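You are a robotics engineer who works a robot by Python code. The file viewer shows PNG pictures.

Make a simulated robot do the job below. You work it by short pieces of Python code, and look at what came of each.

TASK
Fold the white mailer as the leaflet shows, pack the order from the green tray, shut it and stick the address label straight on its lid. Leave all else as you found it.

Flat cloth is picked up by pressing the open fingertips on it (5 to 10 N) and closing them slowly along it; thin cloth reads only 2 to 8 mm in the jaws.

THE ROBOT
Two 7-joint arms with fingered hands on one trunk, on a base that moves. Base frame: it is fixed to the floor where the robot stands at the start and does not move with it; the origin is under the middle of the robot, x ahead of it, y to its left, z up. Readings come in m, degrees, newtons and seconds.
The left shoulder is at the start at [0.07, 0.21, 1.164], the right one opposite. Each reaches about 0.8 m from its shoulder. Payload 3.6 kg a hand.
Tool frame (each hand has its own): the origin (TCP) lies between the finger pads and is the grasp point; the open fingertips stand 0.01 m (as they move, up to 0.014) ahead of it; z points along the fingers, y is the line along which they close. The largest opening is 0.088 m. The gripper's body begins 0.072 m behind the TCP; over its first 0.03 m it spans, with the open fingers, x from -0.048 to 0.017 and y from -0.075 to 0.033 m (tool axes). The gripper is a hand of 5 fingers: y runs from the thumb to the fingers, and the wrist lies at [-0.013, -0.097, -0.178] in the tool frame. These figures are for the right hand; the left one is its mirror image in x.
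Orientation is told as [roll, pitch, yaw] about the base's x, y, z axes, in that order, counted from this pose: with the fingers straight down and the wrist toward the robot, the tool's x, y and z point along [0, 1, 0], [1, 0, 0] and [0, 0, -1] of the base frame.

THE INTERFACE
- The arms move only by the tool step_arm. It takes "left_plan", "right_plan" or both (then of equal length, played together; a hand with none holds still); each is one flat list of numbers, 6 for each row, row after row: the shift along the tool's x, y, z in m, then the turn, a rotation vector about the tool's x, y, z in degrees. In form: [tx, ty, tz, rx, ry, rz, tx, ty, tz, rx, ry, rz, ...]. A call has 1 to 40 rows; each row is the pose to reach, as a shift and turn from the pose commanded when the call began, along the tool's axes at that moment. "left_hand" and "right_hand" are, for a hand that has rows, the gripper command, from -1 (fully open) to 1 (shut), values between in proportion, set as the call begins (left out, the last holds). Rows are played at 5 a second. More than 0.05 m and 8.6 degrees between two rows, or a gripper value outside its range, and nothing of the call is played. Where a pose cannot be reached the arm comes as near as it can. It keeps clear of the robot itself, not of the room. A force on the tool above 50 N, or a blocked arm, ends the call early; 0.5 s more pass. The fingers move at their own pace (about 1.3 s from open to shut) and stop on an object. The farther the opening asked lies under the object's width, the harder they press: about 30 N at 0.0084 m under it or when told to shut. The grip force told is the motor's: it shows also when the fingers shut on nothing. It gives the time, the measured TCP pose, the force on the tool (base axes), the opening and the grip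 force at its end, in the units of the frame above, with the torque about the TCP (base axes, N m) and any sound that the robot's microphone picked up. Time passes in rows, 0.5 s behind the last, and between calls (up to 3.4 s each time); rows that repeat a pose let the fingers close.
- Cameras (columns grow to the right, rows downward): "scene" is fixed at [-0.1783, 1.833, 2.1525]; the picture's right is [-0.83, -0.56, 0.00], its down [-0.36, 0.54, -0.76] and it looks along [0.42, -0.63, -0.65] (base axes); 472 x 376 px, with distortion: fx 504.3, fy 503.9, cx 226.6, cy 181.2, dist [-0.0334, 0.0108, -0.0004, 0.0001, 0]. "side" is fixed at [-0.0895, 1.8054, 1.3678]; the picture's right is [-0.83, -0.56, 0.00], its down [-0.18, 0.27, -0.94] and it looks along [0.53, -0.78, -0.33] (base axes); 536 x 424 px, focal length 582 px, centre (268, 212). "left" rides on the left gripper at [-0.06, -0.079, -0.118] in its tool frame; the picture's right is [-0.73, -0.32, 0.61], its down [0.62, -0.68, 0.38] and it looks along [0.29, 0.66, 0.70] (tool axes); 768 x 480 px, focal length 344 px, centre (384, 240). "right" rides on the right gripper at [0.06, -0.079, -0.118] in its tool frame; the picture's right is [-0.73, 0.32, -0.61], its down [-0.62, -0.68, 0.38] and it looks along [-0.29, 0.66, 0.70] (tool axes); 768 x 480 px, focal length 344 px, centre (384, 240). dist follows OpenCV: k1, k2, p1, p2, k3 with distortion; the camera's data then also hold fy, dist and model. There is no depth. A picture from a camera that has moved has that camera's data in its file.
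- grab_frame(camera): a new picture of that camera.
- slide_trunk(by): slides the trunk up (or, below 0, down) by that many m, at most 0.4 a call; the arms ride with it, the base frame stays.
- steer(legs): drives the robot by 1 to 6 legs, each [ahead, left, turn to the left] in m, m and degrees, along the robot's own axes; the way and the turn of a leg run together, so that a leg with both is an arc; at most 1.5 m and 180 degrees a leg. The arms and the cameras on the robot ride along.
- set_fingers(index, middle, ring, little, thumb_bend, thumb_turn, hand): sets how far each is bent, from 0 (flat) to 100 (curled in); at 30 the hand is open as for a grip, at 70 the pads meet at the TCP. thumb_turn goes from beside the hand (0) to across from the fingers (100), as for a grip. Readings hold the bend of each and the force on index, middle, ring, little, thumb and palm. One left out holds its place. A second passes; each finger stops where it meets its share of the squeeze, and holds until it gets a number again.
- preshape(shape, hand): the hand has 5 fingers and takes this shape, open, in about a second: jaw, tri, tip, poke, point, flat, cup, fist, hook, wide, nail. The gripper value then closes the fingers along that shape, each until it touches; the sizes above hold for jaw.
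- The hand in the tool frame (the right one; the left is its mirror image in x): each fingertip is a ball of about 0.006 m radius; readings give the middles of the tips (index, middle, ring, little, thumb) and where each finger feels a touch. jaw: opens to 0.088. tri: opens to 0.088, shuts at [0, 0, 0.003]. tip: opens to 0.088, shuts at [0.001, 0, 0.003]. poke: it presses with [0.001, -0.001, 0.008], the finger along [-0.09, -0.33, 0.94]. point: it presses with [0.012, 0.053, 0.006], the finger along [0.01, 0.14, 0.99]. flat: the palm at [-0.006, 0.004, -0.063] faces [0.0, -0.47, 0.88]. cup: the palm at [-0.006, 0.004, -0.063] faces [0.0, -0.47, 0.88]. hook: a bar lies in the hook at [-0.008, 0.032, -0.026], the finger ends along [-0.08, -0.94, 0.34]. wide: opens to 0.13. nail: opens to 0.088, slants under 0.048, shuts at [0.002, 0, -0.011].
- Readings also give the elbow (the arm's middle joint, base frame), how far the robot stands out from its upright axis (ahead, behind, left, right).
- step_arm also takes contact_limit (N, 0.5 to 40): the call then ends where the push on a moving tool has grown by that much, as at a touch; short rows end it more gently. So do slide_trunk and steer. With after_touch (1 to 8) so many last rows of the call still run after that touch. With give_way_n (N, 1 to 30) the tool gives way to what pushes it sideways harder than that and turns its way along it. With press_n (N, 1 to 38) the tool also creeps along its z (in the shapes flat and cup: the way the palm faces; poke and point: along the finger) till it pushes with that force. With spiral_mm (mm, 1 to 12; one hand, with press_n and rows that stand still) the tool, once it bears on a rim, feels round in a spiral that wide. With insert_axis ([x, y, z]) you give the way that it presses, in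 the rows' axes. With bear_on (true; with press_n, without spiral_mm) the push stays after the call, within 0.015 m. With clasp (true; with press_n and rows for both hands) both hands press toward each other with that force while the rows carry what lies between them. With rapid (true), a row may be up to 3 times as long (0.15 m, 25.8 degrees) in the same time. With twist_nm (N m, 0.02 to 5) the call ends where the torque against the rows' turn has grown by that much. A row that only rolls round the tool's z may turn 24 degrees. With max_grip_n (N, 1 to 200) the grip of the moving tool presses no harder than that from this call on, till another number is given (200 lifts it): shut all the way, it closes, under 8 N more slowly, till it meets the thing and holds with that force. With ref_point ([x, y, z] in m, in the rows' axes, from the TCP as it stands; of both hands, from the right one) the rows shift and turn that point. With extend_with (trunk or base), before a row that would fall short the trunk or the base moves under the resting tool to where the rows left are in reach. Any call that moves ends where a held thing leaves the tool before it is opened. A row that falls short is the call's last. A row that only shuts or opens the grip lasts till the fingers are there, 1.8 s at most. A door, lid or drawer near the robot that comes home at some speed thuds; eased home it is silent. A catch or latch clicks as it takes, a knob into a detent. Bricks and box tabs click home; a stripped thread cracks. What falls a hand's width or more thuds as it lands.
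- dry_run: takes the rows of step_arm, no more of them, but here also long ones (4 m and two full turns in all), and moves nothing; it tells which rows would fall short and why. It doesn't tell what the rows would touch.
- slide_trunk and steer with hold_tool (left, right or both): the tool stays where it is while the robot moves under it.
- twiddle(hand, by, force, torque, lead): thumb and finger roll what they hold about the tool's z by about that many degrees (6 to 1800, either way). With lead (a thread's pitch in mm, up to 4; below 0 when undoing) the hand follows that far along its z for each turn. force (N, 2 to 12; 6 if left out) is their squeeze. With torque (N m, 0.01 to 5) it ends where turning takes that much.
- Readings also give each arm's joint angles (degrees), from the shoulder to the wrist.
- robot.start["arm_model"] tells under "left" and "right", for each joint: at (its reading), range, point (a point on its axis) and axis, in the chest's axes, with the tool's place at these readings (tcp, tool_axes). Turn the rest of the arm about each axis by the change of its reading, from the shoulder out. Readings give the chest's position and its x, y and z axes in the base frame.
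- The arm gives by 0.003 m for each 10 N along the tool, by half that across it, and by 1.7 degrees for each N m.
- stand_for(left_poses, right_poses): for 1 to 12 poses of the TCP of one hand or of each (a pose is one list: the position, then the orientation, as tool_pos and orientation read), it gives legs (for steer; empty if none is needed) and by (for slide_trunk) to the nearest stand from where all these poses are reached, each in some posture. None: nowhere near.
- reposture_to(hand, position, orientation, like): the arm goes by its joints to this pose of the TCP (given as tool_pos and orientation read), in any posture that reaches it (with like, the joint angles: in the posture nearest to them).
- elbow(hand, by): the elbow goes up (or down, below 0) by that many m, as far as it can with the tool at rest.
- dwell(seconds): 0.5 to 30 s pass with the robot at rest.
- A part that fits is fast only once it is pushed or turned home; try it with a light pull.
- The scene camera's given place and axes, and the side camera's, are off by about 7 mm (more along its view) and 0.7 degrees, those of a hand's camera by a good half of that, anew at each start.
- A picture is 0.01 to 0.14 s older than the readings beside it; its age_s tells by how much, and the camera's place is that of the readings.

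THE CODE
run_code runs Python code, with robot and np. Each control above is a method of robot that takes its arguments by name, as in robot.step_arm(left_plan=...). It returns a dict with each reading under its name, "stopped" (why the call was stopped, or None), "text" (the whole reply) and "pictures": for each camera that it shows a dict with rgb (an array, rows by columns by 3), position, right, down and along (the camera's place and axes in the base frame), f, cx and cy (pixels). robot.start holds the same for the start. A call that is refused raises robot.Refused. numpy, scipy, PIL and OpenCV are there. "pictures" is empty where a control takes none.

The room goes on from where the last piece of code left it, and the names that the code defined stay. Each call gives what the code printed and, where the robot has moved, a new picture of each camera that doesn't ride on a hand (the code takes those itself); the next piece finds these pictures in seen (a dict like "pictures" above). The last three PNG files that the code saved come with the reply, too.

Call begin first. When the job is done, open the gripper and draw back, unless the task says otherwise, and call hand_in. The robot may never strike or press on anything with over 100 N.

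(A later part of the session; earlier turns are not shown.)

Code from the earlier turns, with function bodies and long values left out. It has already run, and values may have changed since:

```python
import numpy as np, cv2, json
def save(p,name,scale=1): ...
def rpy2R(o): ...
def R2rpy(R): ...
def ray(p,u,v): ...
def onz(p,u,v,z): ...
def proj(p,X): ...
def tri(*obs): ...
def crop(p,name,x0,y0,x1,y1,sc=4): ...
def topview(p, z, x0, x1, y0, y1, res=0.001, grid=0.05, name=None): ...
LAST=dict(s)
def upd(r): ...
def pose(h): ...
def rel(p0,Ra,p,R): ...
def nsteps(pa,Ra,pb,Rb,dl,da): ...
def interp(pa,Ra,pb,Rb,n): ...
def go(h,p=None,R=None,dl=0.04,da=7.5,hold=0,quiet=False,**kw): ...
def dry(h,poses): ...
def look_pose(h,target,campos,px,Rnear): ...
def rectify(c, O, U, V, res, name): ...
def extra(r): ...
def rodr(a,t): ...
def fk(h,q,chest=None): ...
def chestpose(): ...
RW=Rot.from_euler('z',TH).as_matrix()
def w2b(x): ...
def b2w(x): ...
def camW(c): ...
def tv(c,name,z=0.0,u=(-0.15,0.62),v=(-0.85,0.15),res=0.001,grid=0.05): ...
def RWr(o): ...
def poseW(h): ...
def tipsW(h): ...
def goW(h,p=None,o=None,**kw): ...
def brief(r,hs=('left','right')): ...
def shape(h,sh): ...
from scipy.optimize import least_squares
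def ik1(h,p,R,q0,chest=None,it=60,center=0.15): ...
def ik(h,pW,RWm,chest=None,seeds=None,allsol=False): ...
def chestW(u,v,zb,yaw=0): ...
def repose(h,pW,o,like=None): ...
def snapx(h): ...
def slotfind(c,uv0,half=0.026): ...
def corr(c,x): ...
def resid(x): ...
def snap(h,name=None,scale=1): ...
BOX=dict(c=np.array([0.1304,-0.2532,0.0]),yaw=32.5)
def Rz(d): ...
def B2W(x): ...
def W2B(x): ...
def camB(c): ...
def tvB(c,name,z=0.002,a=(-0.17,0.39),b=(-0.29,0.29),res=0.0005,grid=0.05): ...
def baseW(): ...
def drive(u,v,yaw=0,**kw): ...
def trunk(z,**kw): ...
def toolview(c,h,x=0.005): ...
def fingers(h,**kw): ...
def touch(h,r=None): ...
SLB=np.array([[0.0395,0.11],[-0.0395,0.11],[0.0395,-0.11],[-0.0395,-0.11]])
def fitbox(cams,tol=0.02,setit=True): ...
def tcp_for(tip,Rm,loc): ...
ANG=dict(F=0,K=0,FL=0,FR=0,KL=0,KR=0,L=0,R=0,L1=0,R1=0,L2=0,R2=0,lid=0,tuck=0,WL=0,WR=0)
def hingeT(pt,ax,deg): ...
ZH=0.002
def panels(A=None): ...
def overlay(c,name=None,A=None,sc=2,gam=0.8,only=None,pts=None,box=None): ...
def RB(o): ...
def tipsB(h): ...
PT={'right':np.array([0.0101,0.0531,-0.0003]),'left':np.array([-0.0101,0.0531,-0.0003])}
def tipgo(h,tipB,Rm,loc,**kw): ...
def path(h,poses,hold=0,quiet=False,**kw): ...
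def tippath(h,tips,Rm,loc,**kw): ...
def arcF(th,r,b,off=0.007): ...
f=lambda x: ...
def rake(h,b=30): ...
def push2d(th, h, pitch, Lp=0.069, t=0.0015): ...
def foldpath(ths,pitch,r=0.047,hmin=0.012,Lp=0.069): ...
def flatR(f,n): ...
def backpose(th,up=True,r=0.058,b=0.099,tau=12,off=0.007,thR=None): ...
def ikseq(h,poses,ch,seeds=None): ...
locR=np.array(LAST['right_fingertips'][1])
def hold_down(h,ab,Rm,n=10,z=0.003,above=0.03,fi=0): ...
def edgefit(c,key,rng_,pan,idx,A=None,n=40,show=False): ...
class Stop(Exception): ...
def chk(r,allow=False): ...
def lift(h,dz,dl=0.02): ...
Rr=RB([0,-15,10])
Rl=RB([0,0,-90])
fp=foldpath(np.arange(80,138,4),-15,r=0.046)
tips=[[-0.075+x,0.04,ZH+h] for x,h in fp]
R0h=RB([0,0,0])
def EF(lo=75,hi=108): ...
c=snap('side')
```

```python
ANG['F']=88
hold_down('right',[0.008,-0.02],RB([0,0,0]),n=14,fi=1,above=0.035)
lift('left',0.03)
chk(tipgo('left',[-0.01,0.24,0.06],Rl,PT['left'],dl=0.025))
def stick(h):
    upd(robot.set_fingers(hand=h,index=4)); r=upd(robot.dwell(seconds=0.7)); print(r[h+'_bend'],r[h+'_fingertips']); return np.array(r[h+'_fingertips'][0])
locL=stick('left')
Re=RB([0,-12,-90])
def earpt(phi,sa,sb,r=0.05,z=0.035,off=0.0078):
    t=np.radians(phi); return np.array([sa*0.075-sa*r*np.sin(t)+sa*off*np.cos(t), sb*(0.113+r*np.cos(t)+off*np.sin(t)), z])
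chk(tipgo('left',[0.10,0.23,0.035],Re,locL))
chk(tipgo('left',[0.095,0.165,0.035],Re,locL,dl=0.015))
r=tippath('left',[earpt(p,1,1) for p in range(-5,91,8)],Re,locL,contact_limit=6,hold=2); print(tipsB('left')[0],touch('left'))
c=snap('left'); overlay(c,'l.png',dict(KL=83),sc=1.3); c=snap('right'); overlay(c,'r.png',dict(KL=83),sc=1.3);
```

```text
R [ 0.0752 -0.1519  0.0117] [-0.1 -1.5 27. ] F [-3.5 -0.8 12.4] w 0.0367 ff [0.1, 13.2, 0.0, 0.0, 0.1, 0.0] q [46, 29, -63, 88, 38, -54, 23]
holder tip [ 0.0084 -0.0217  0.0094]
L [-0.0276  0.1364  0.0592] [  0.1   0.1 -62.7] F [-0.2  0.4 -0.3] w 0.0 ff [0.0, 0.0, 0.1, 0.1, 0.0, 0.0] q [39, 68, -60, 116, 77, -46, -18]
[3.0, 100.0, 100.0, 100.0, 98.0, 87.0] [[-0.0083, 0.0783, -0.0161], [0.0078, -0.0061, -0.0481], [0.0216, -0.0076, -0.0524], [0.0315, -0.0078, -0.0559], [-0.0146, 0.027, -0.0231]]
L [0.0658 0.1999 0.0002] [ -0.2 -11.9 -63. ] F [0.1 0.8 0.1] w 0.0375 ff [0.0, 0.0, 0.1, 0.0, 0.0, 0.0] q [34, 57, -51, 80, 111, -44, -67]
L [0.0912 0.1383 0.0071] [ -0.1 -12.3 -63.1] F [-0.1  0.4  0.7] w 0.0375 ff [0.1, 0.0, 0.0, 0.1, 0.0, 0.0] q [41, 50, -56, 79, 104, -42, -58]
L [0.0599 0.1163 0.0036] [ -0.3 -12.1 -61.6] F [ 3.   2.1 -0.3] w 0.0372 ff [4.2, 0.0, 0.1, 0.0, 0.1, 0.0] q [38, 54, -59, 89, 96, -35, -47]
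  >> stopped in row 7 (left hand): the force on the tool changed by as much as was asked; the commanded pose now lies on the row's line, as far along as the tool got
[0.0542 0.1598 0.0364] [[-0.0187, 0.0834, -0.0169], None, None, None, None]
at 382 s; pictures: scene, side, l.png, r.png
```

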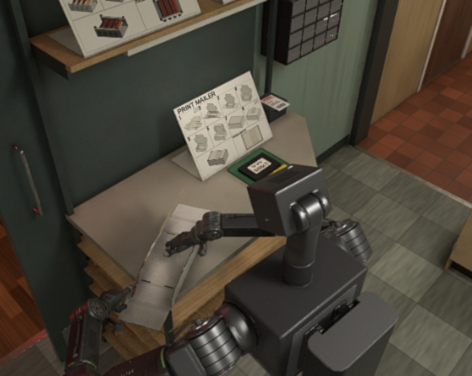

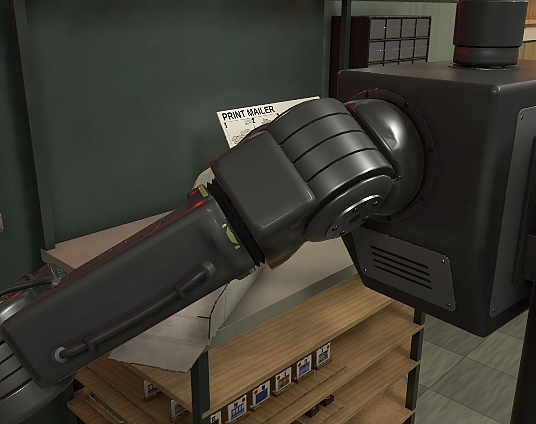

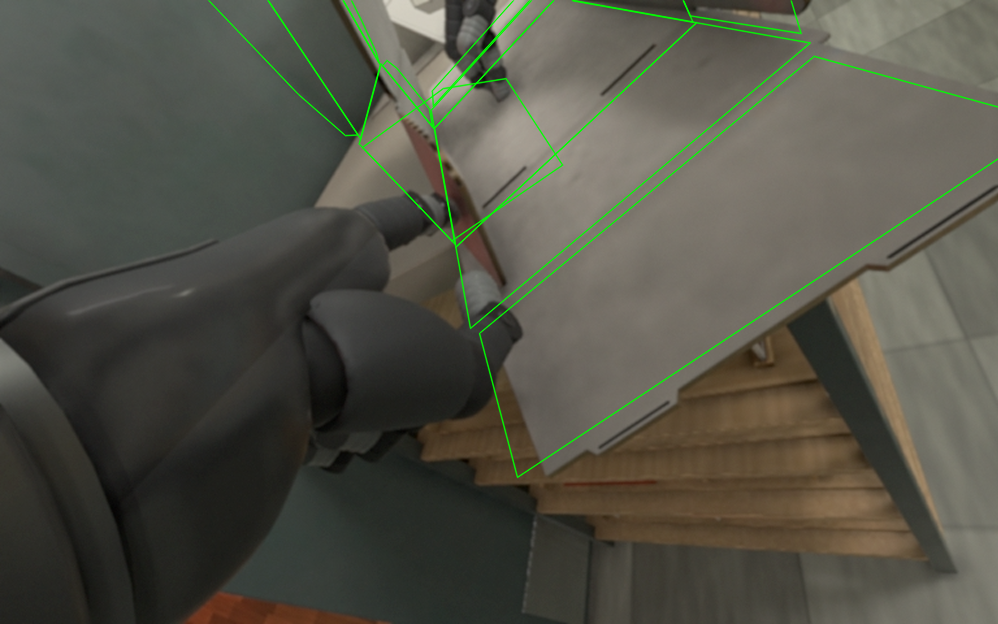

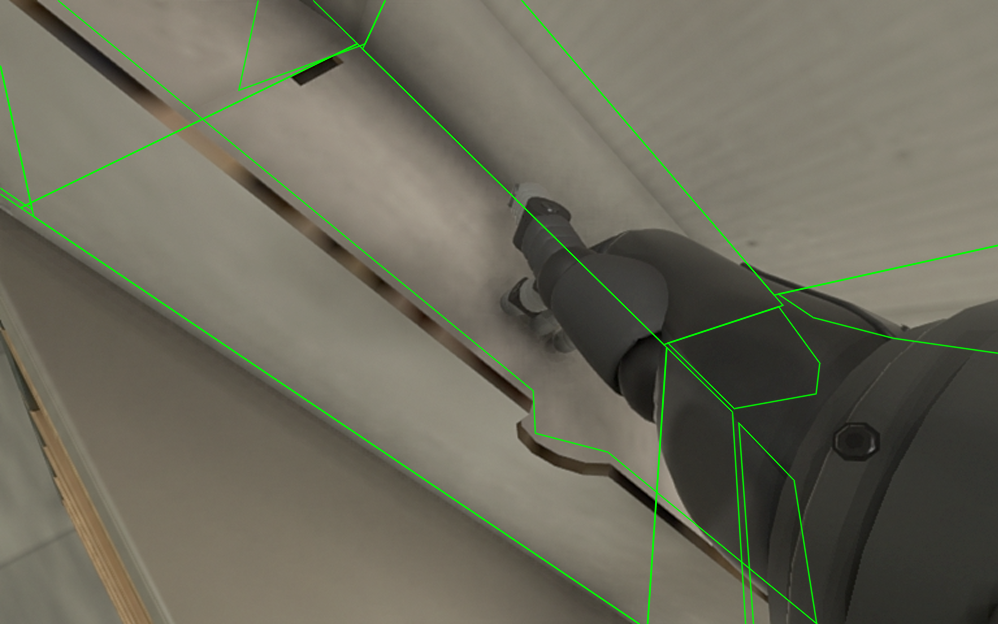

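```python
tipgo('left',[0.10,0.165,0.036],Re,locL,dl=0.008)
tipgo('left',[0.10,0.26,0.06],Re,locL,dl=0.02)
tipgo('left',[0.05,0.24,0.14],RB([0,0,-90]),locL,hold=2)
c=snap('left'); fitbox([c],tol=0.012,setit=True); overlay(c,'l.png',dict(K=96),sc=1.6);
```

```text
L [0.095  0.1391 0.0011] [  0.5 -11.9 -63.9] F [ 0.3 -0.8 -0.3] w 0.0368 ff [0.0, 0.0, 0.1, 0.0, 0.0, 0.0] q [40, 49, -56, 77, 103, -43, -60]
L [0.05   0.2269 0.0266] [ -0.  -12.1 -63.2] F [0.1 0.1 0.4] w 0.0368 ff [0.0, 0.0, 0.1, 0.0, 0.1, 0.0] q [31, 64, -48, 85, 114, -45, -67]
L [0.0128 0.1858 0.1265] [  0.    0.5 -63. ] F [0.3 0.9 0. ] w 0.037 ff [0.0, 0.1, 0.0, 0.0, 0.0, 0.1] q [46, 71, -53, 109, 93, -56, -30]
box [ 0.1042 -0.1231] 27.36 n 2 err [0.0004 0.0004]
at 387 s; pictures: scene, side, l.png
```

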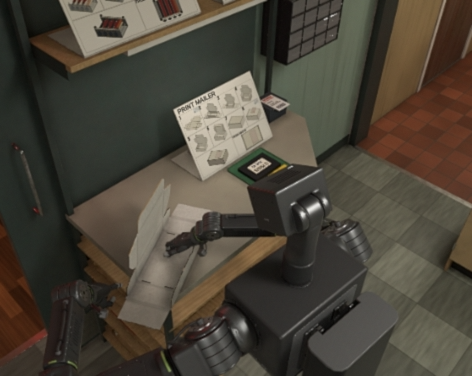

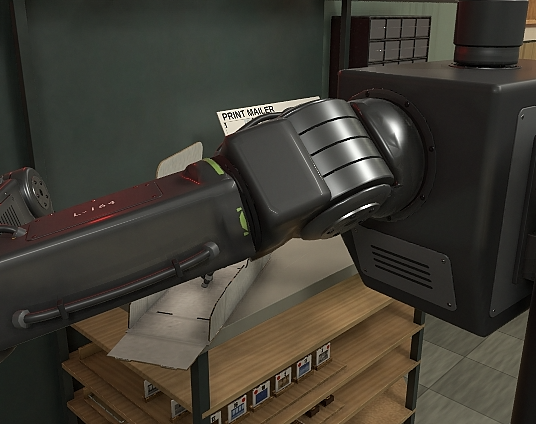

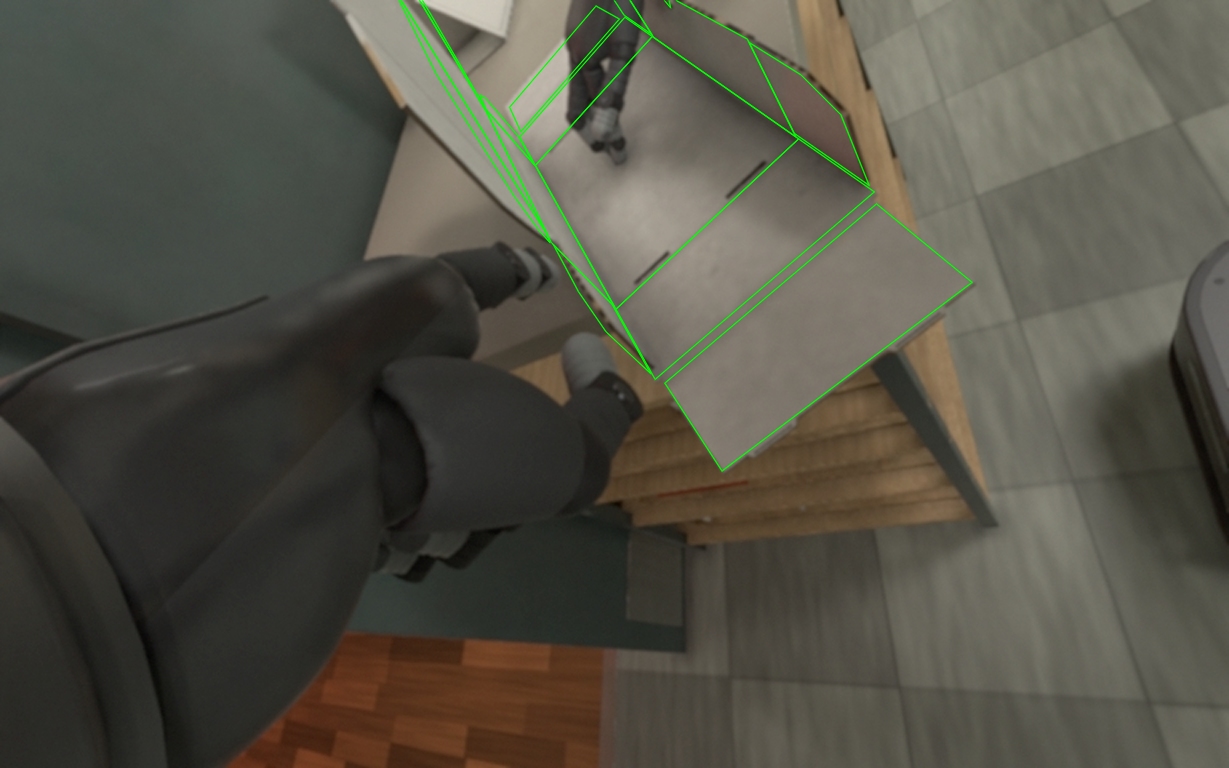

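```python
ANG.update(lid=0,K=90)
lift('right',0.012)
R0h=RB([0,0,0])
chk(tipgo('right',[0.04,-0.015,0.02],R0h,locR,dl=0.01,quiet=True))
tipgo('right',[0.0655,-0.015,0.017],R0h,locR,dl=0.005)
hold_down('right',[0.0655,-0.015],R0h,n=18,fi=1,above=0.008); print(touch('right'))
Re=RB([0,-12,-90])
tipgo('left',[0.10,0.26,0.06],Re,locL,quiet=True)
tipgo('left',[0.097,0.168,0.033],Re,locL,dl=0.015,quiet=True)
r=tippath('left',[earpt(p,1,1,r=0.054,z=0.033) for p in range(-5,60,8)],Re,locL,contact_limit=6,hold=2); print(tipsB('left')[0],touch('left'))
c=snap('left'); overlay(c,'l.png',dict(KL=59),sc=1.3);
```

```text
R [ 0.1213 -0.1229  0.0195] [ 0.  -0.1 27.6] F [ 0.5 -0.3 -0.8] w 0.0357 ff [0.0, 0.3, 0.0, 0.0, 0.0, 0.0] q [51, 20, -64, 75, 42, -54, 17]
R [ 0.1201 -0.1206  0.0053] [-0.2 -2.  27.4] F [-3.5 -1.9 17.9] w 0.0354 ff [2.8, 4.9, 10.2, 0.1, 0.0, 0.0] q [50, 19, -63, 73, 40, -51, 17]
holder tip [ 0.0646 -0.0141  0.0086]
[[0.006, 0.0512, 0.0062], [-0.007, 0.0507, 0.0058], [-0.0261, 0.0537, 0.0054], None, None]
L [0.0403 0.0924 0.001 ] [  0.  -11.7 -62.4] F [-0.3  0.7  0.7] w 0.0339 ff [0.4, 0.1, 0.1, 0.0, 0.0, 0.1] q [37, 53, -61, 94, 88, -34, -38]
[0.0415 0.1531 0.0285] [[-0.0033, 0.0785, -0.0099], None, None, None, None]
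at 403 s; pictures: scene, side, l.png
```

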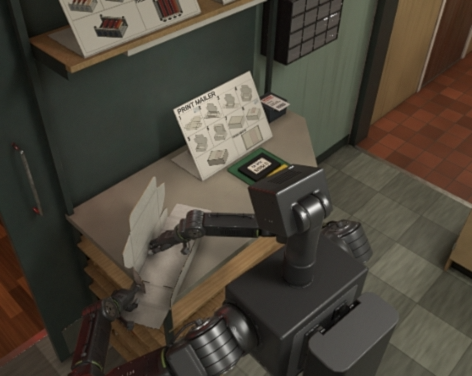

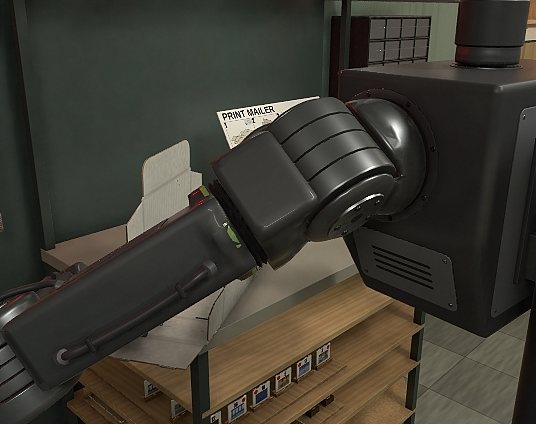

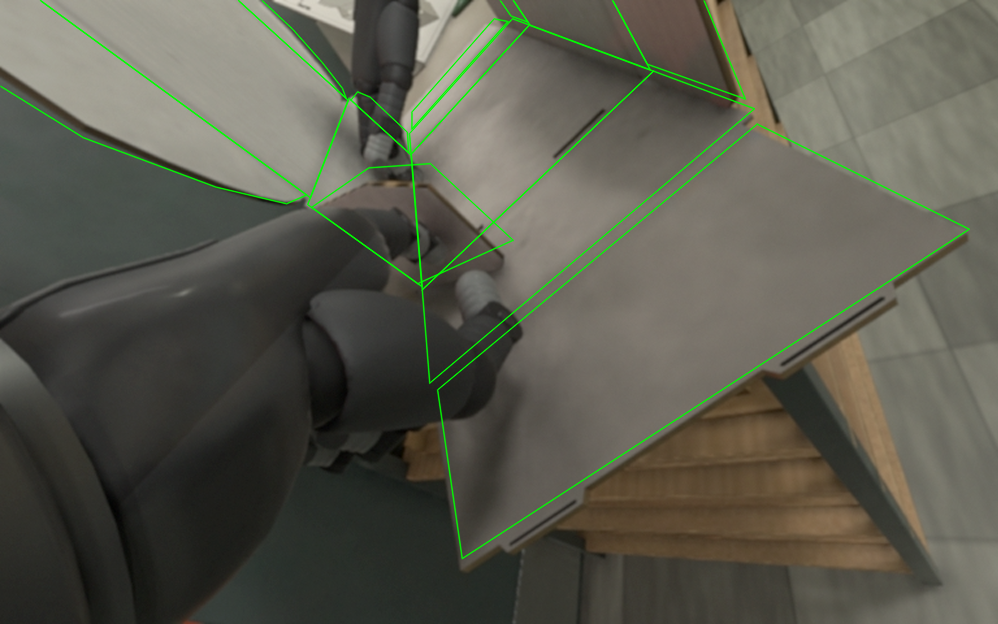

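```python
print(LAST['left_fingertips'][0]); l2=np.array(LAST['left_fingertips'][0])
r=tippath('left',[earpt(p,1,1,r=0.05,z=0.033) for p in range(55,136,8)],Re,l2,contact_limit=6,hold=2); t=tipsB('left')[0]; print(t,touch('left'),earpt(135,1,1,r=0.05,z=0.033))
c=snap('left'); overlay(c,'l.png',dict(KL=135),sc=1.3);
r=tippath('left',[earpt(p,1,1,r=0.05,z=0.033) for p in range(125,60,-10)]+[[0.03,0.22,0.05]],Re,l2,hold=2)
tipgo('left',[0.0,0.17,0.12],RB([0,0,-90]),locL,hold=2)
c=snap('left'); overlay(c,'l2.png',dict(KL=90),sc=1.3);
```

```text
[-0.0011, 0.0718, -0.0132]
L [0.0638 0.0256 0.0059] [  0.3 -12.3 -62.6] F [-2.3 -0.6  1.8] w 0.0468 ff [3.1, 0.0, 0.0, 0.0, 0.0, 0.1] q [42, 43, -64, 89, 79, -34, -29]
[0.0313 0.0731 0.0514] [[0.0006, 0.0657, -0.0367], None, None, None, None] [0.0341 0.0832 0.033 ]
L [0.0011 0.1466 0.0241] [  0.  -12.1 -62.6] F [ 0.1 -0.4 -0.4] w 0.0365 ff [0.0, 0.0, 0.0, 0.0, 0.0, 0.0] q [31, 66, -57, 103, 98, -31, -46]
L [-0.0008  0.1024  0.1036] [ -0.3   0.4 -62.7] F [-0.1  0.1  0.1] w 0.0363 ff [0.1, 0.0, 0.0, 0.0, 0.0, 0.0] q [47, 61, -59, 114, 77, -55, -13]
at 412 s; pictures: scene, side, l.png, l2.png
```

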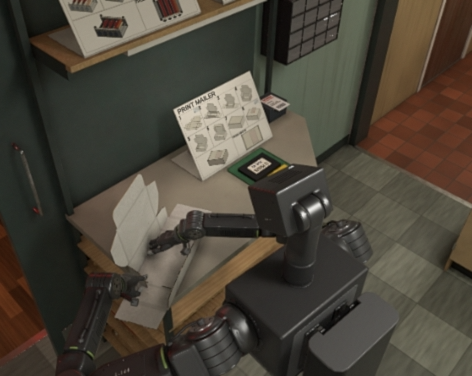

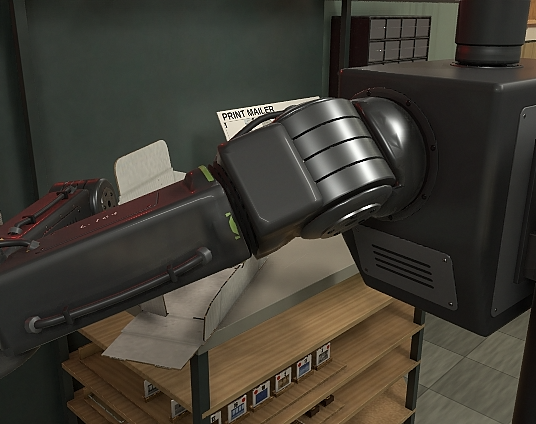

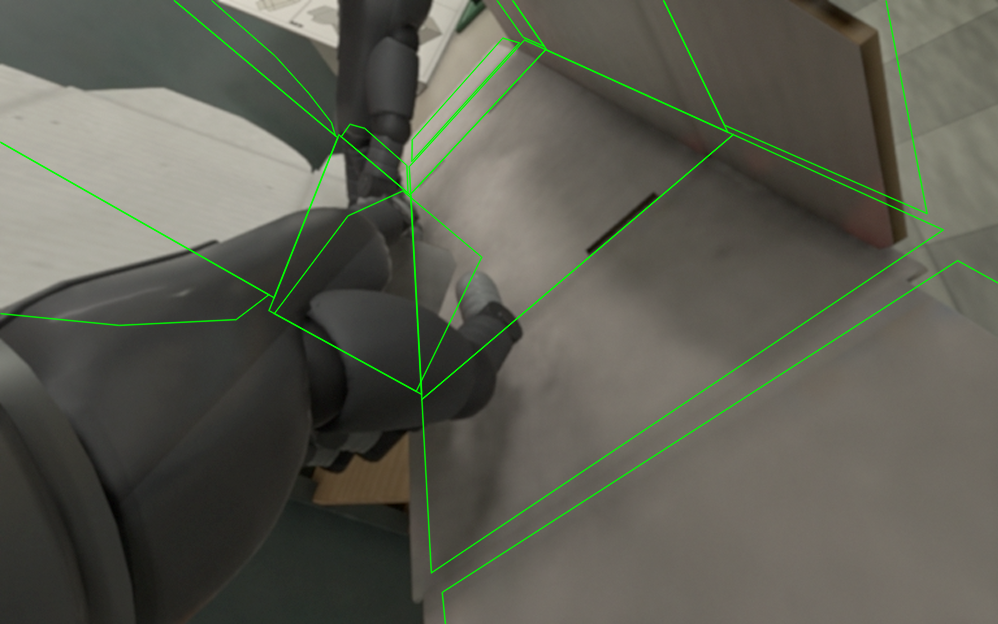

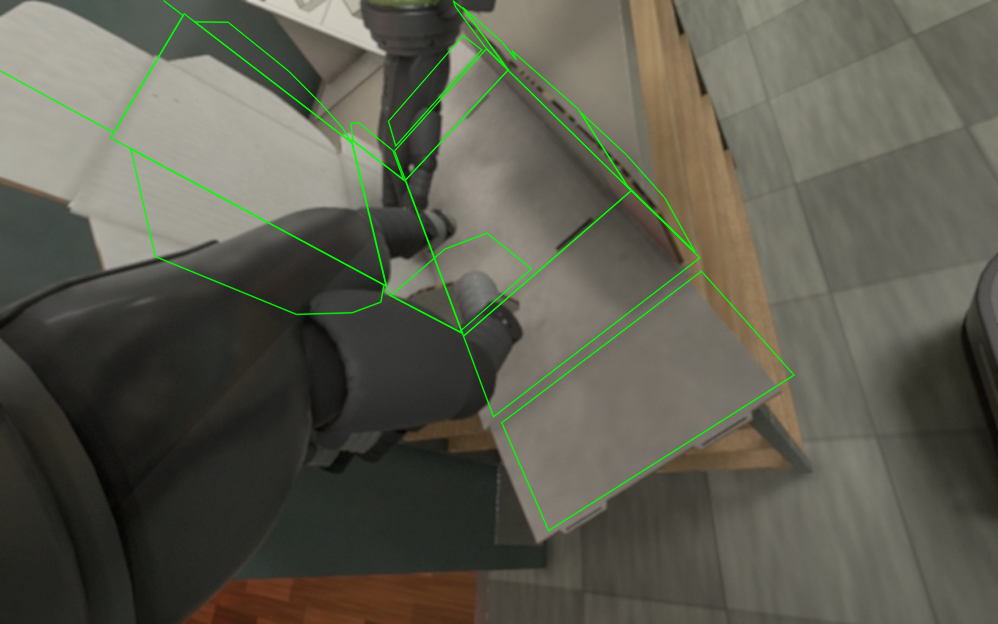

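```python
tipgo('left',[0.05,0.25,0.16],RB([0,0,-90]),locL,quiet=True)
tipgo('left',[0.13,0.22,0.16],RB([0,0,-80]),locL,hold=2)
c=snap('left'); fitbox([c],tol=0.015,setit=True); overlay(c,'l.png',dict(KL=70,K=80),sc=1.6); brief(LAST,('right',))
```

```text
L [0.0777 0.1976 0.1433] [ -0.2   0.3 -52.8] F [ 0.1 -0.1  0.1] w 0.0363 ff [0.0, 0.1, 0.1, 0.1, 0.0, 0.1] q [53, 64, -55, 97, 89, -59, -23]
box [ 0.1071 -0.1221] 24.19 n 2 err [0.002 0.002]
R [ 0.121  -0.1191  0.0042] [-0.6 -2.1 27.3] F [-4.5 -1.4 19.1] w 0.0336 ff [1.0, 6.6, 10.8, 0.0, 0.0, 0.0] q [49, 19, -64, 73, 39, -50, 17]
at 414 s; pictures: scene, side, l.png
```

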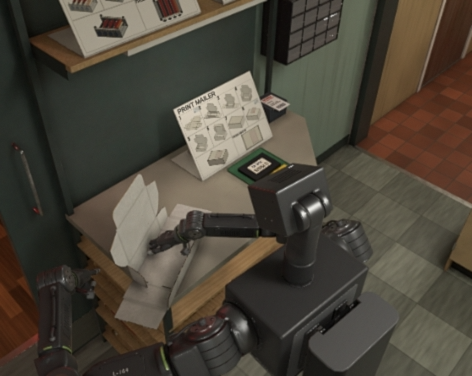

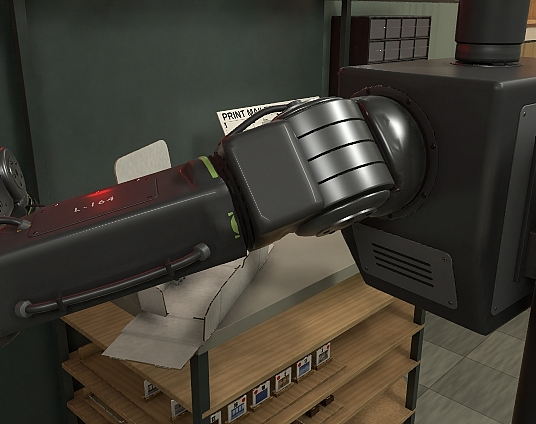

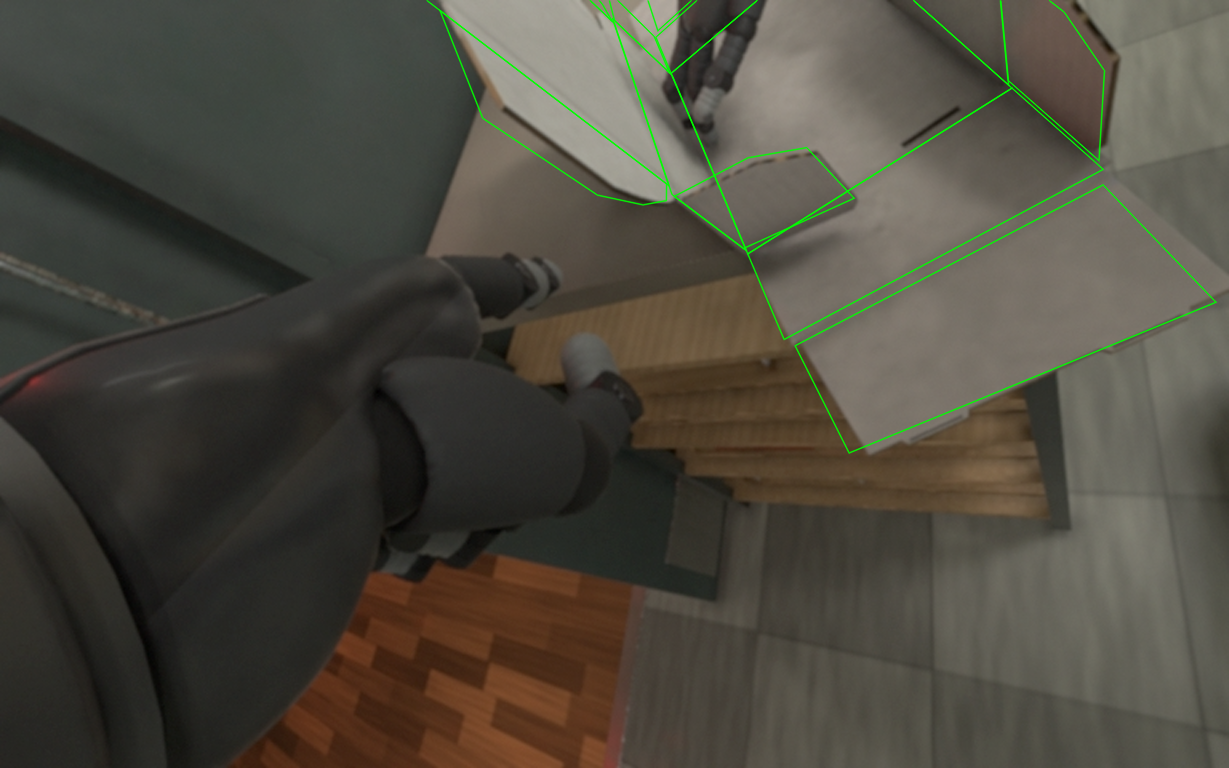

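```python
def mpt(name,A=None):
    if isinstance(name,tuple) and isinstance(name[0],str):
        if name[0]=='slot': return np.r_[SLB[name[1]],0.002]
        return panels(A)[name[0]][1][name[1]]
    return np.array(name,float)
def pfit(obs,keys,fitpose=True,setit=True):
    # obs: list of (cam, model point, (x,y), scale)
    B0=dict(BOX); x0=np.r_[B0['c'][:2]*1000,B0['yaw'],[ANG[k] for k in keys]]
    def f(x):
        BOX.update(c=np.r_[x[:2]/1000,0],yaw=x[2]); A=dict(zip(keys,x[3:]))
        e=[proj(camB(c),mpt(n,A))[0]-np.array(px)/sc for c,n,px,sc in obs]
        return np.r_[np.ravel(e),(x[:3]-x0[:3])*(0.02 if fitpose else 100),(x[3:]-x0[3:])*0.005]
    so=least_squares(f,x0); e=f(so.x)[:2*len(obs)]
    print('pose',np.round(so.x[:2]/1000,4),round(so.x[2],1),{k:round(float(v),1) for k,v in zip(keys,so.x[3:])},'px',np.round(np.linalg.norm(e.reshape(-1,2),axis=1),1))
    if setit: ANG.update({k:float(v) for k,v in zip(keys,so.x[3:])})
    else: BOX.update(B0)
ANG['KL']=68
pfit([(c,('L2',2),(868,453),1.6),(c,('slot',1),(931,126),1.6),(c,('base',2),(748,250),1.6),(c,('KL',1),(856,201),1.6),(c,('KL',2),(815,152),1.6),(c,('KL',4),(677,197),1.6),(c,('FL',1),(1105,148),1.6),(c,('FL',2),(1116,55),1.6),(c,('WL',3),(503,108),1.6),(c,('L',1),(1112,168),1.6)],['K','KL','F','lid','L2'])
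overlay(c,'l.png',sc=1.3); print(tipsB('right'))
```

```text
pose [ 0.0975 -0.1348] 20.1 {'K': 78.9, 'KL': 61.1, 'F': 82.5, 'lid': -2.7, 'L2': -30.0} px [17.2  8.8 10.   2.8  8.3 13.4  6.7  1.9 69.7  7.9]
[[ 0.0795  0.0172  0.0078]
 [ 0.0799  0.0041  0.0088]
 [ 0.0822 -0.0098  0.0062]
 [ 0.0791 -0.0235  0.0226]
 [ 0.0688  0.0461  0.0462]]
at 414 s; pictures: l.png
```

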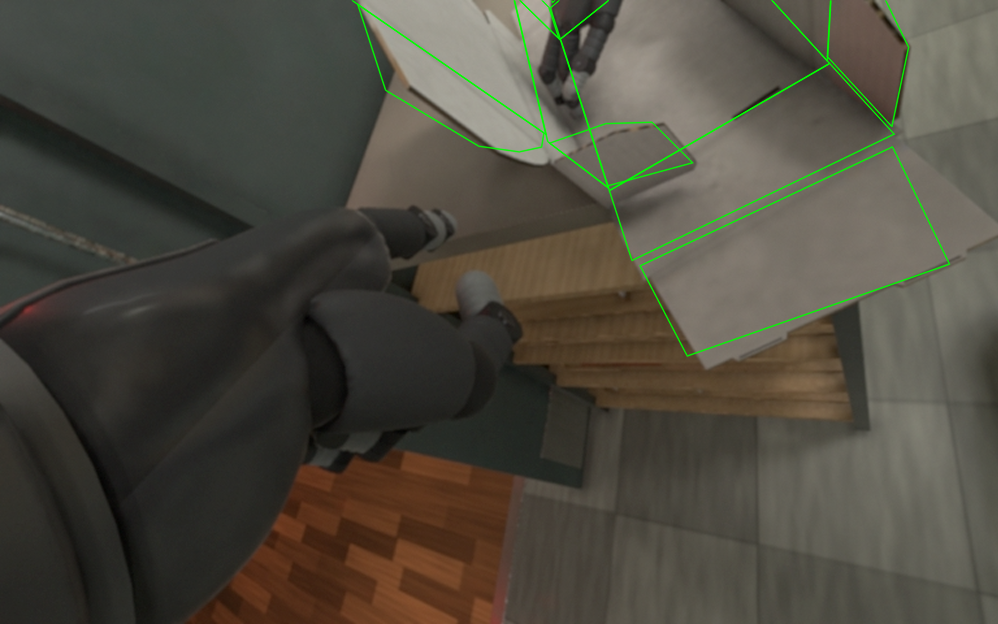

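```python
ANG.update(L2=0,F=88)
pfit([(c,('L2',2),(868,453),1.6),(c,('slot',1),(931,126),1.6),(c,('base',2),(748,250),1.6),(c,('KL',1),(856,201),1.6),(c,('KL',2),(815,152),1.6),(c,('KL',4),(677,197),1.6),(c,('FL',1),(1105,148),1.6),(c,('FL',2),(1116,55),1.6),(c,('WL',4),(503,108),1.6),(c,('L',1),(1112,168),1.6)],['K','KL','F','lid'])
overlay(c,'l.png',sc=1.3); print(tipsB('right'))
```

```text
pose [ 0.1102 -0.1198] 26.6 {'K': 80.7, 'KL': 67.7, 'F': 86.0, 'lid': 2.0} px [1.1 1.5 4.4 2.1 1.2 1.1 2.  1.1 3.3 5.2]
[[ 0.0629  0.0005  0.0078]
 [ 0.0618 -0.0126  0.0088]
 [ 0.0626 -0.0267  0.0062]
 [ 0.0579 -0.0399  0.0226]
 [ 0.0555  0.0304  0.0462]]
at 414 s; pictures: l.png
```

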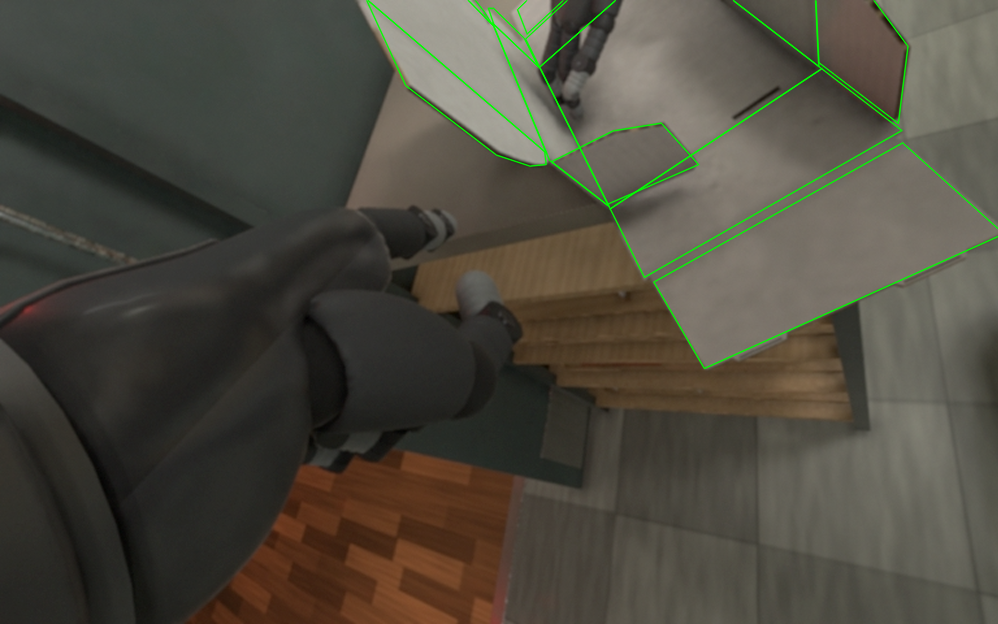

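```python
rake('left'); fingers('left',little=100); upd(robot.dwell(seconds=0.6)); print(LAST['left_fingertips'])
RING=np.array(LAST['left_fingertips'][2])
Re=RB([0,-5,-90])
chk(tipgo('left',[0.036,0.21,0.06],Re,RING,quiet=True))
chk(tipgo('left',[0.036,0.17,0.018],Re,RING,dl=0.015,quiet=True))
r=tippath('left',[[0.036,b,0.018] for b in (0.16,0.15,0.14,0.13)]+[earpt(p,1,1,r=0.04,z=0.018) for p in range(90,136,5)],Re,RING,contact_limit=5,hold=2); print(tipsB('left'),touch('left'))
c=snap('left'); overlay(c,'l.png',dict(KL=135),sc=1.3);
r=tippath('left',[earpt(p,1,1,r=0.04,z=0.018) for p in range(125,85,-10)]+[[0.036,0.2,0.03]],Re,RING,hold=1)
def lookL(tip=[0.13,0.22,0.16],o=[0,0,-80]):
    tipgo('left',tip,RB(o),[-0.0083,0.0783,-0.0161],hold=2,quiet=True); return snap('left')
tipgo('left',[0.036,0.26,0.14],Re,RING,quiet=True)
c=lookL(); overlay(c,'l2.png',dict(KL=90),sc=1.6);
```

```text
left [31.0, 12.0, 17.0, 30.0, 34.0, 16.0] [[-0.0053, 0.0498, 0.0019], [0.0089, 0.0715, -0.0004], [0.0243, 0.0631, -0.0026], [0.0399, 0.047, -0.0163], [-0.0337, 0.0482, -0.0402]]
left [31.0, 13.0, 17.0, 76.0, 34.0, 16.0] [[-0.0053, 0.0498, 0.0019], [0.0091, 0.0724, -0.001], [0.0243, 0.0631, -0.0026], [0.0356, -0.0071, -0.014], [-0.0337, 0.0482, -0.0402]] [0.0, 0.1, 0.0, 0.1, 0.1, 0.0] []
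[[-0.0053, 0.0498, 0.0019], [0.0094, 0.0639, 0.0032], [0.0243, 0.0631, -0.0026], [0.0296, -0.0153, -0.0227], [-0.0337, 0.0482, -0.0402]]
L [0.057  0.0243 0.0079] [ -0.2  -5.2 -63. ] F [-2.5  1.1  0. ] w 0.0356 ff [0.0, 0.1, 1.9, 0.1, 0.1, 0.0] q [45, 41, -65, 90, 72, -43, -22]
[[ 0.0119  0.1029  0.0105]
 [ 0.0265  0.1033  0.0095]
 [ 0.0411  0.0847  0.0212]
 [ 0.0488  0.1666  0.0636]
 [-0.0164  0.1081  0.0524]] [None, None, [0.0279, 0.0751, -0.0063], None, None]
L [0.0028 0.1215 0.021 ] [  0.1  -4.7 -63.7] F [-0.1  1.2 -0.2] w 0.0356 ff [0.0, 0.0, 0.0, 0.0, 0.0, 0.0] q [38, 61, -61, 104, 82, -40, -29]
at 432 s; pictures: scene, side, l.png, l2.png
```

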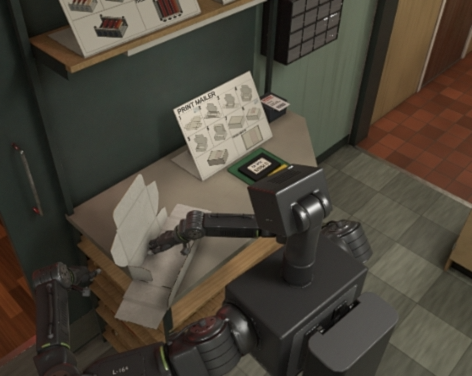

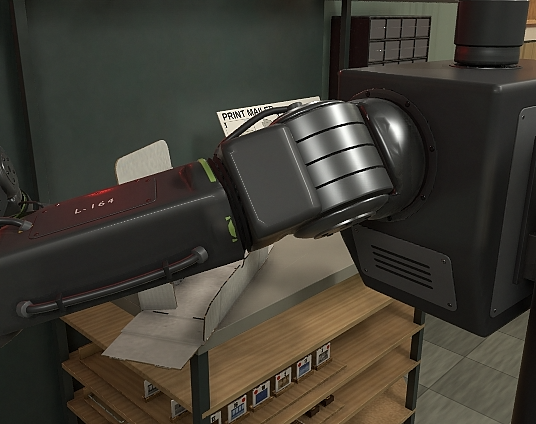

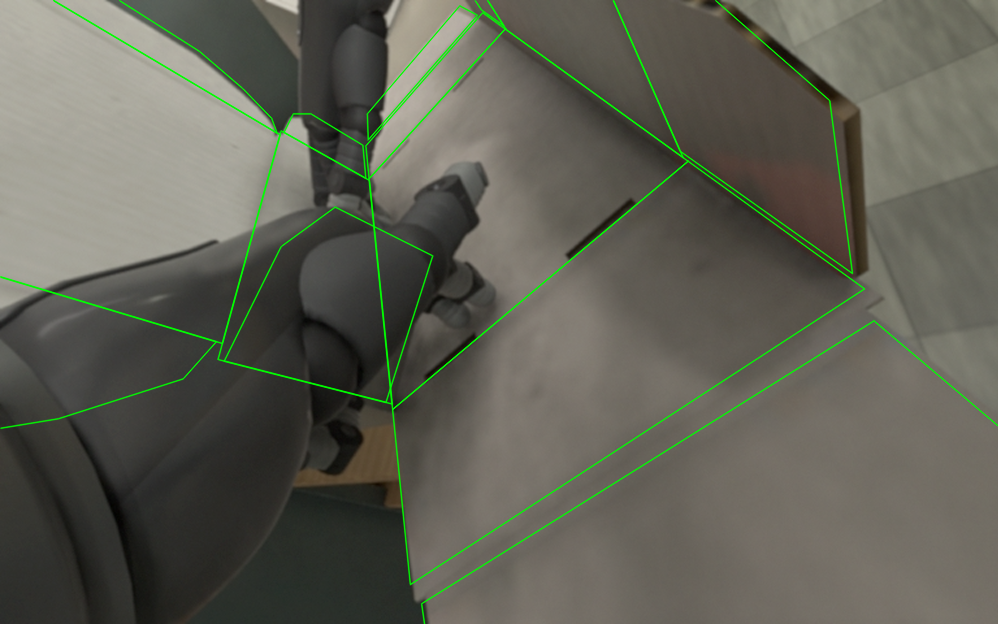

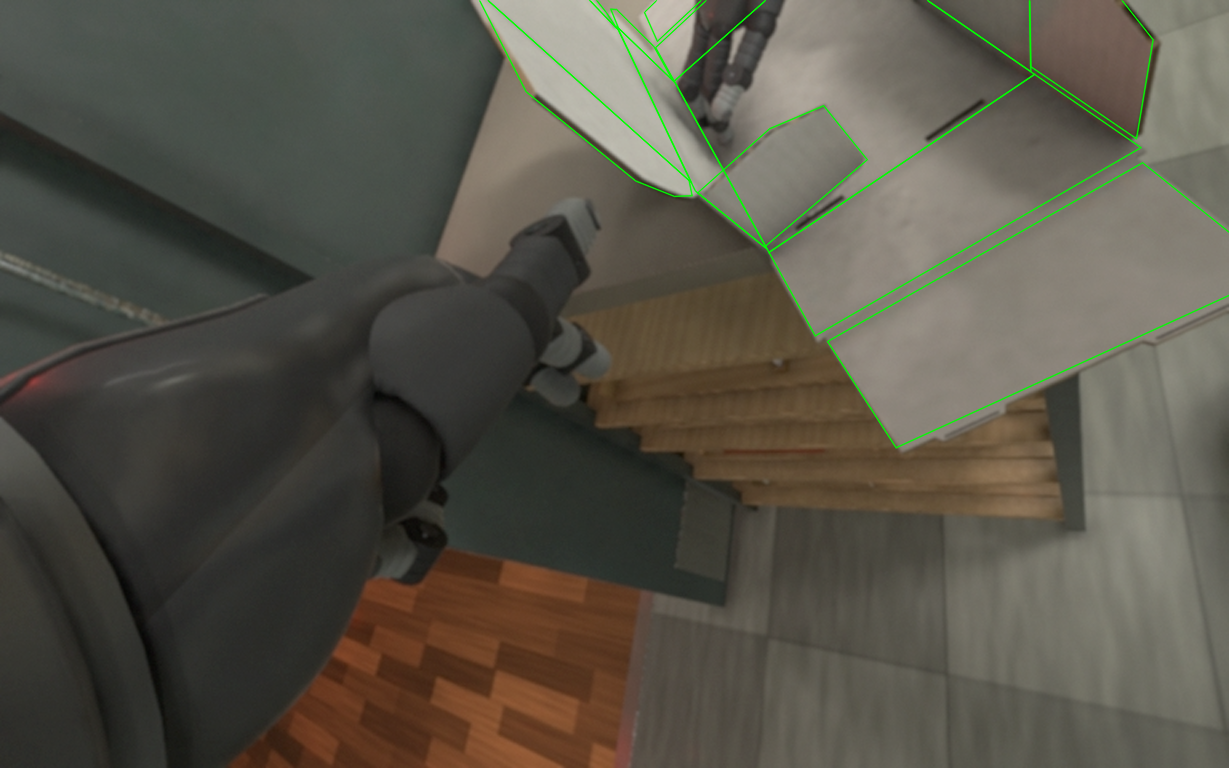

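```python
ANG['KL']=90
def setshape(h,sh):
    upd(robot.preshape(shape=sh,hand=h)); prev=None
    for k in range(6):
        r=upd(robot.dwell(seconds=0.6)); T=np.array(r[h+'_fingertips'])
        if prev is not None and np.abs(T-prev).max()<0.002: break
        prev=T
    print(h,sh,r[h+'_bend'],r[h+'_fingertips']); return T
def rake(h,b=30):
    setshape(h,'flat'); upd(robot.set_fingers(hand=h,index=b,middle=b,ring=b,little=b)); r=upd(robot.dwell(seconds=0.6)); print(h,r[h+'_bend'],r[h+'_fingertips'])
lift('right',0.012); R0h=RB([0,0,0])
tipgo('right',[-0.015,-0.03,0.03],R0h,locR,dl=0.015,quiet=True)
hold_down('right',[-0.02,-0.03],R0h,n=16,fi=1,above=0.012); print(touch('right'))
PTL=setshape('left','point')[0]
Re=RB([0,0,-90])
chk(tipgo('left',[-0.05,0.25,0.12],Re,PTL,quiet=True))
chk(tipgo('left',[-0.105,0.17,0.09],Re,PTL,quiet=True))
chk(tipgo('left',[-0.10,0.166,0.016],Re,PTL,dl=0.015))
c=snap('left'); overlay(c,'l.png',sc=1.3);
r=tippath('left',[earpt(p,-1,1,r=0.053,z=0.016) for p in range(-5,60,8)],Re,PTL,contact_limit=5,hold=2); print(tipsB('left')[0],touch('left'))
c=snap('left'); overlay(c,'l2.png',dict(FL=59),sc=1.3);
```

```text
R [ 0.0562 -0.1707  0.0058] [-0.3 -1.3 26.8] F [-4.3 -1.5 15.3] w 0.0333 ff [4.2, 0.2, 7.2, 0.1, 4.1, 0.1] q [42, 33, -61, 93, 37, -54, 22]
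holder tip [-0.0184 -0.0314  0.0094]
[[0.0087, 0.0559, 0.0045], None, [-0.0264, 0.0589, 0.0045], None, [0.013, -0.0047, -0.0598]]
left point [29.0, 100.0, 100.0, 100.0, 99.0, 87.0] [[-0.0109, 0.0492, 0.0019], [0.008, -0.0062, -0.0483], [0.0214, -0.0082, -0.0522], [0.03, -0.0089, -0.0571], [-0.0146, 0.026, -0.0235]]
L [-0.0641  0.0332  0.0182] [  0.2   0.  -63.3] F [-0.5 -0.3 -0.3] w 0.0 ff [0.0, 0.0, 0.1, 0.1, 0.0, 0.0] q [37, 53, -66, 118, 52, -49, 3]
L [0.0031 0.0446 0.017 ] [ -0.1  -0.1 -63.3] F [ 0.1  1.1 -0.2] w 0.0807 ff [1.0, 0.0, 0.1, 0.1, 0.0, 0.0] q [43, 49, -66, 105, 64, -48, -10]
[-0.0329  0.143   0.0177] [[-0.0074, 0.0586, -0.0018], None, None, None, None]
at 451 s; pictures: scene, side, l.png, l2.png
```

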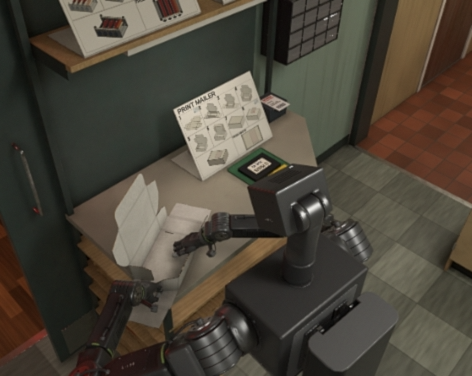

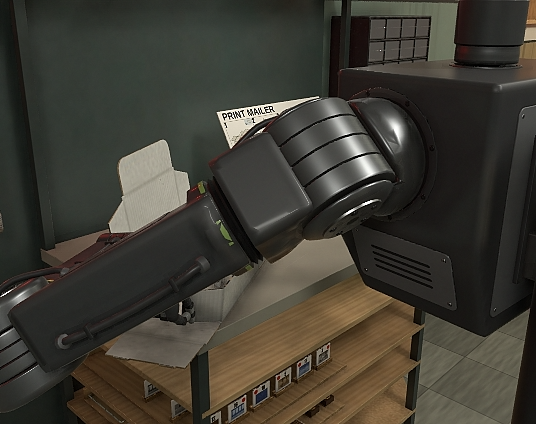

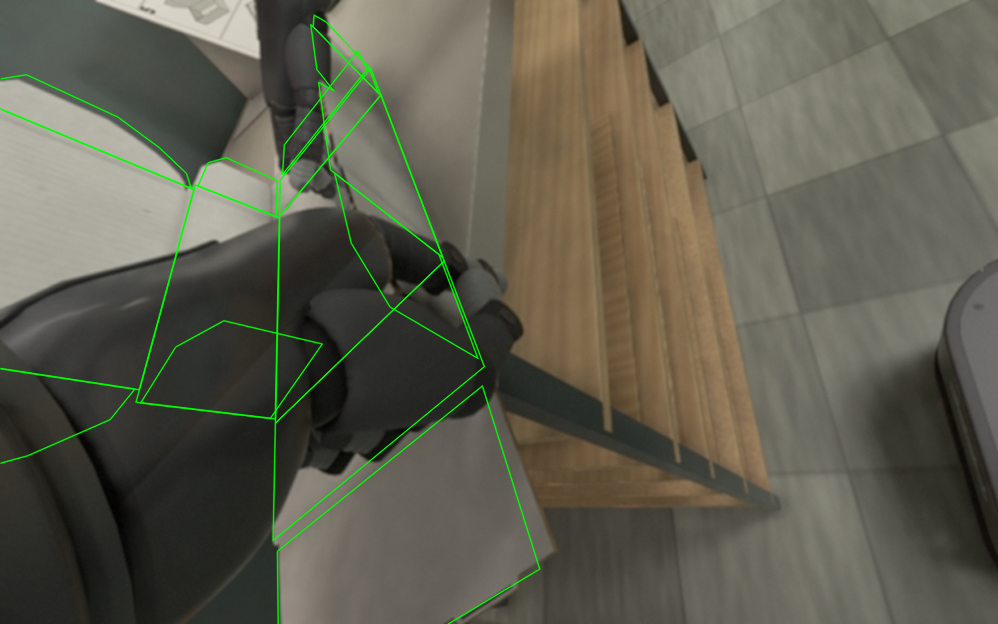

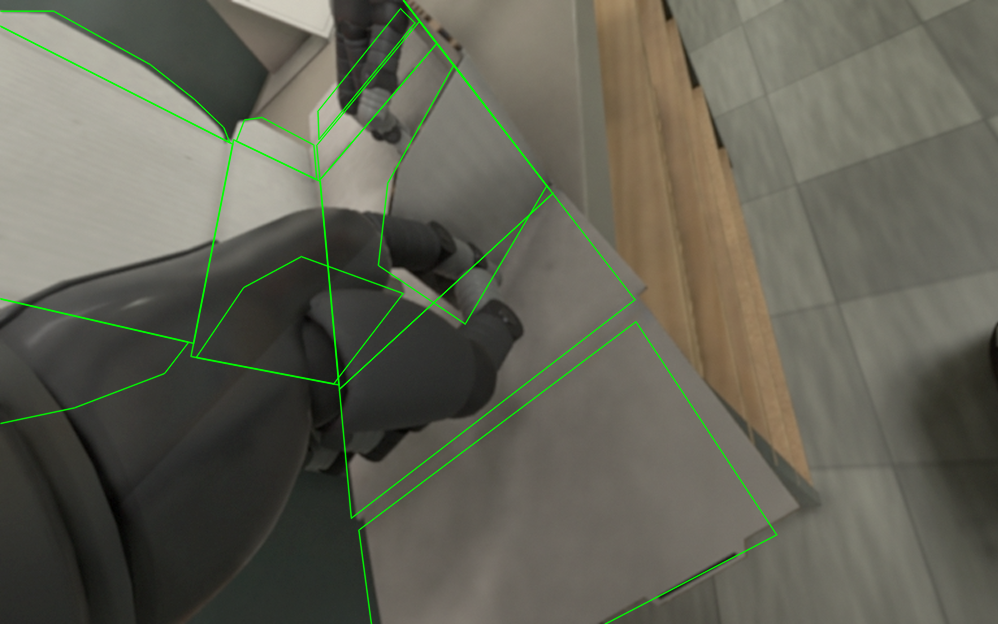

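```python
pfit([(c,('L',1),(646,288),1.3),(c,('L',2),(352,518),1.3),(c,('L2',1),(801,507),1.3),(c,('base',3),(556,186),1.3)],[])
r=tippath('left',[earpt(p,-1,1,r=np.interp(p,[60,100],[0.05,0.043]),z=0.016) for p in range(62,135,6)],Re,PTL,contact_limit=5,hold=2); print(tipsB('left')[0],earpt(134,-1,1,r=0.043,z=0.016),touch('left'))
c=snap('left'); overlay(c,'l.png',dict(FL=134),sc=1.3);
r=tippath('left',[earpt(p,-1,1,r=0.043,z=0.016) for p in range(124,70,-10)]+[[-0.035,0.2,0.03]],Re,PTL,hold=1)
tipgo('left',[0.0,0.26,0.14],Re,PTL,quiet=True)
c=lookL([0.08,0.21,0.16]); overlay(c,'l2.png',dict(FL=90),sc=1.6);
```

```text
pose [ 0.111 -0.119] 28.5 {} px [2.9 5.5 1.8 0.7]
L [ 0.0214 -0.0082  0.0173] [ -0.1  -0.1 -63.2] F [ 0.6  1.9 -0.6] w 0.0003 ff [1.4, 0.0, 0.0, 0.0, 0.0, 0.0] q [46, 39, -66, 98, 60, -51, -6]
[-0.0395  0.0874  0.0178] [-0.0387  0.0887  0.016 ] [[-0.0157, 0.057, 0.004], None, None, None, None]
L [-0.0258  0.0888  0.0319] [ -0.3   0.2 -63.7] F [0.1 0.2 0.2] w 0.0003 ff [0.1, 0.1, 0.0, 0.0, 0.0, 0.1] q [41, 59, -65, 113, 68, -46, -12]
at 459 s; pictures: scene, side, l.png, l2.png
```

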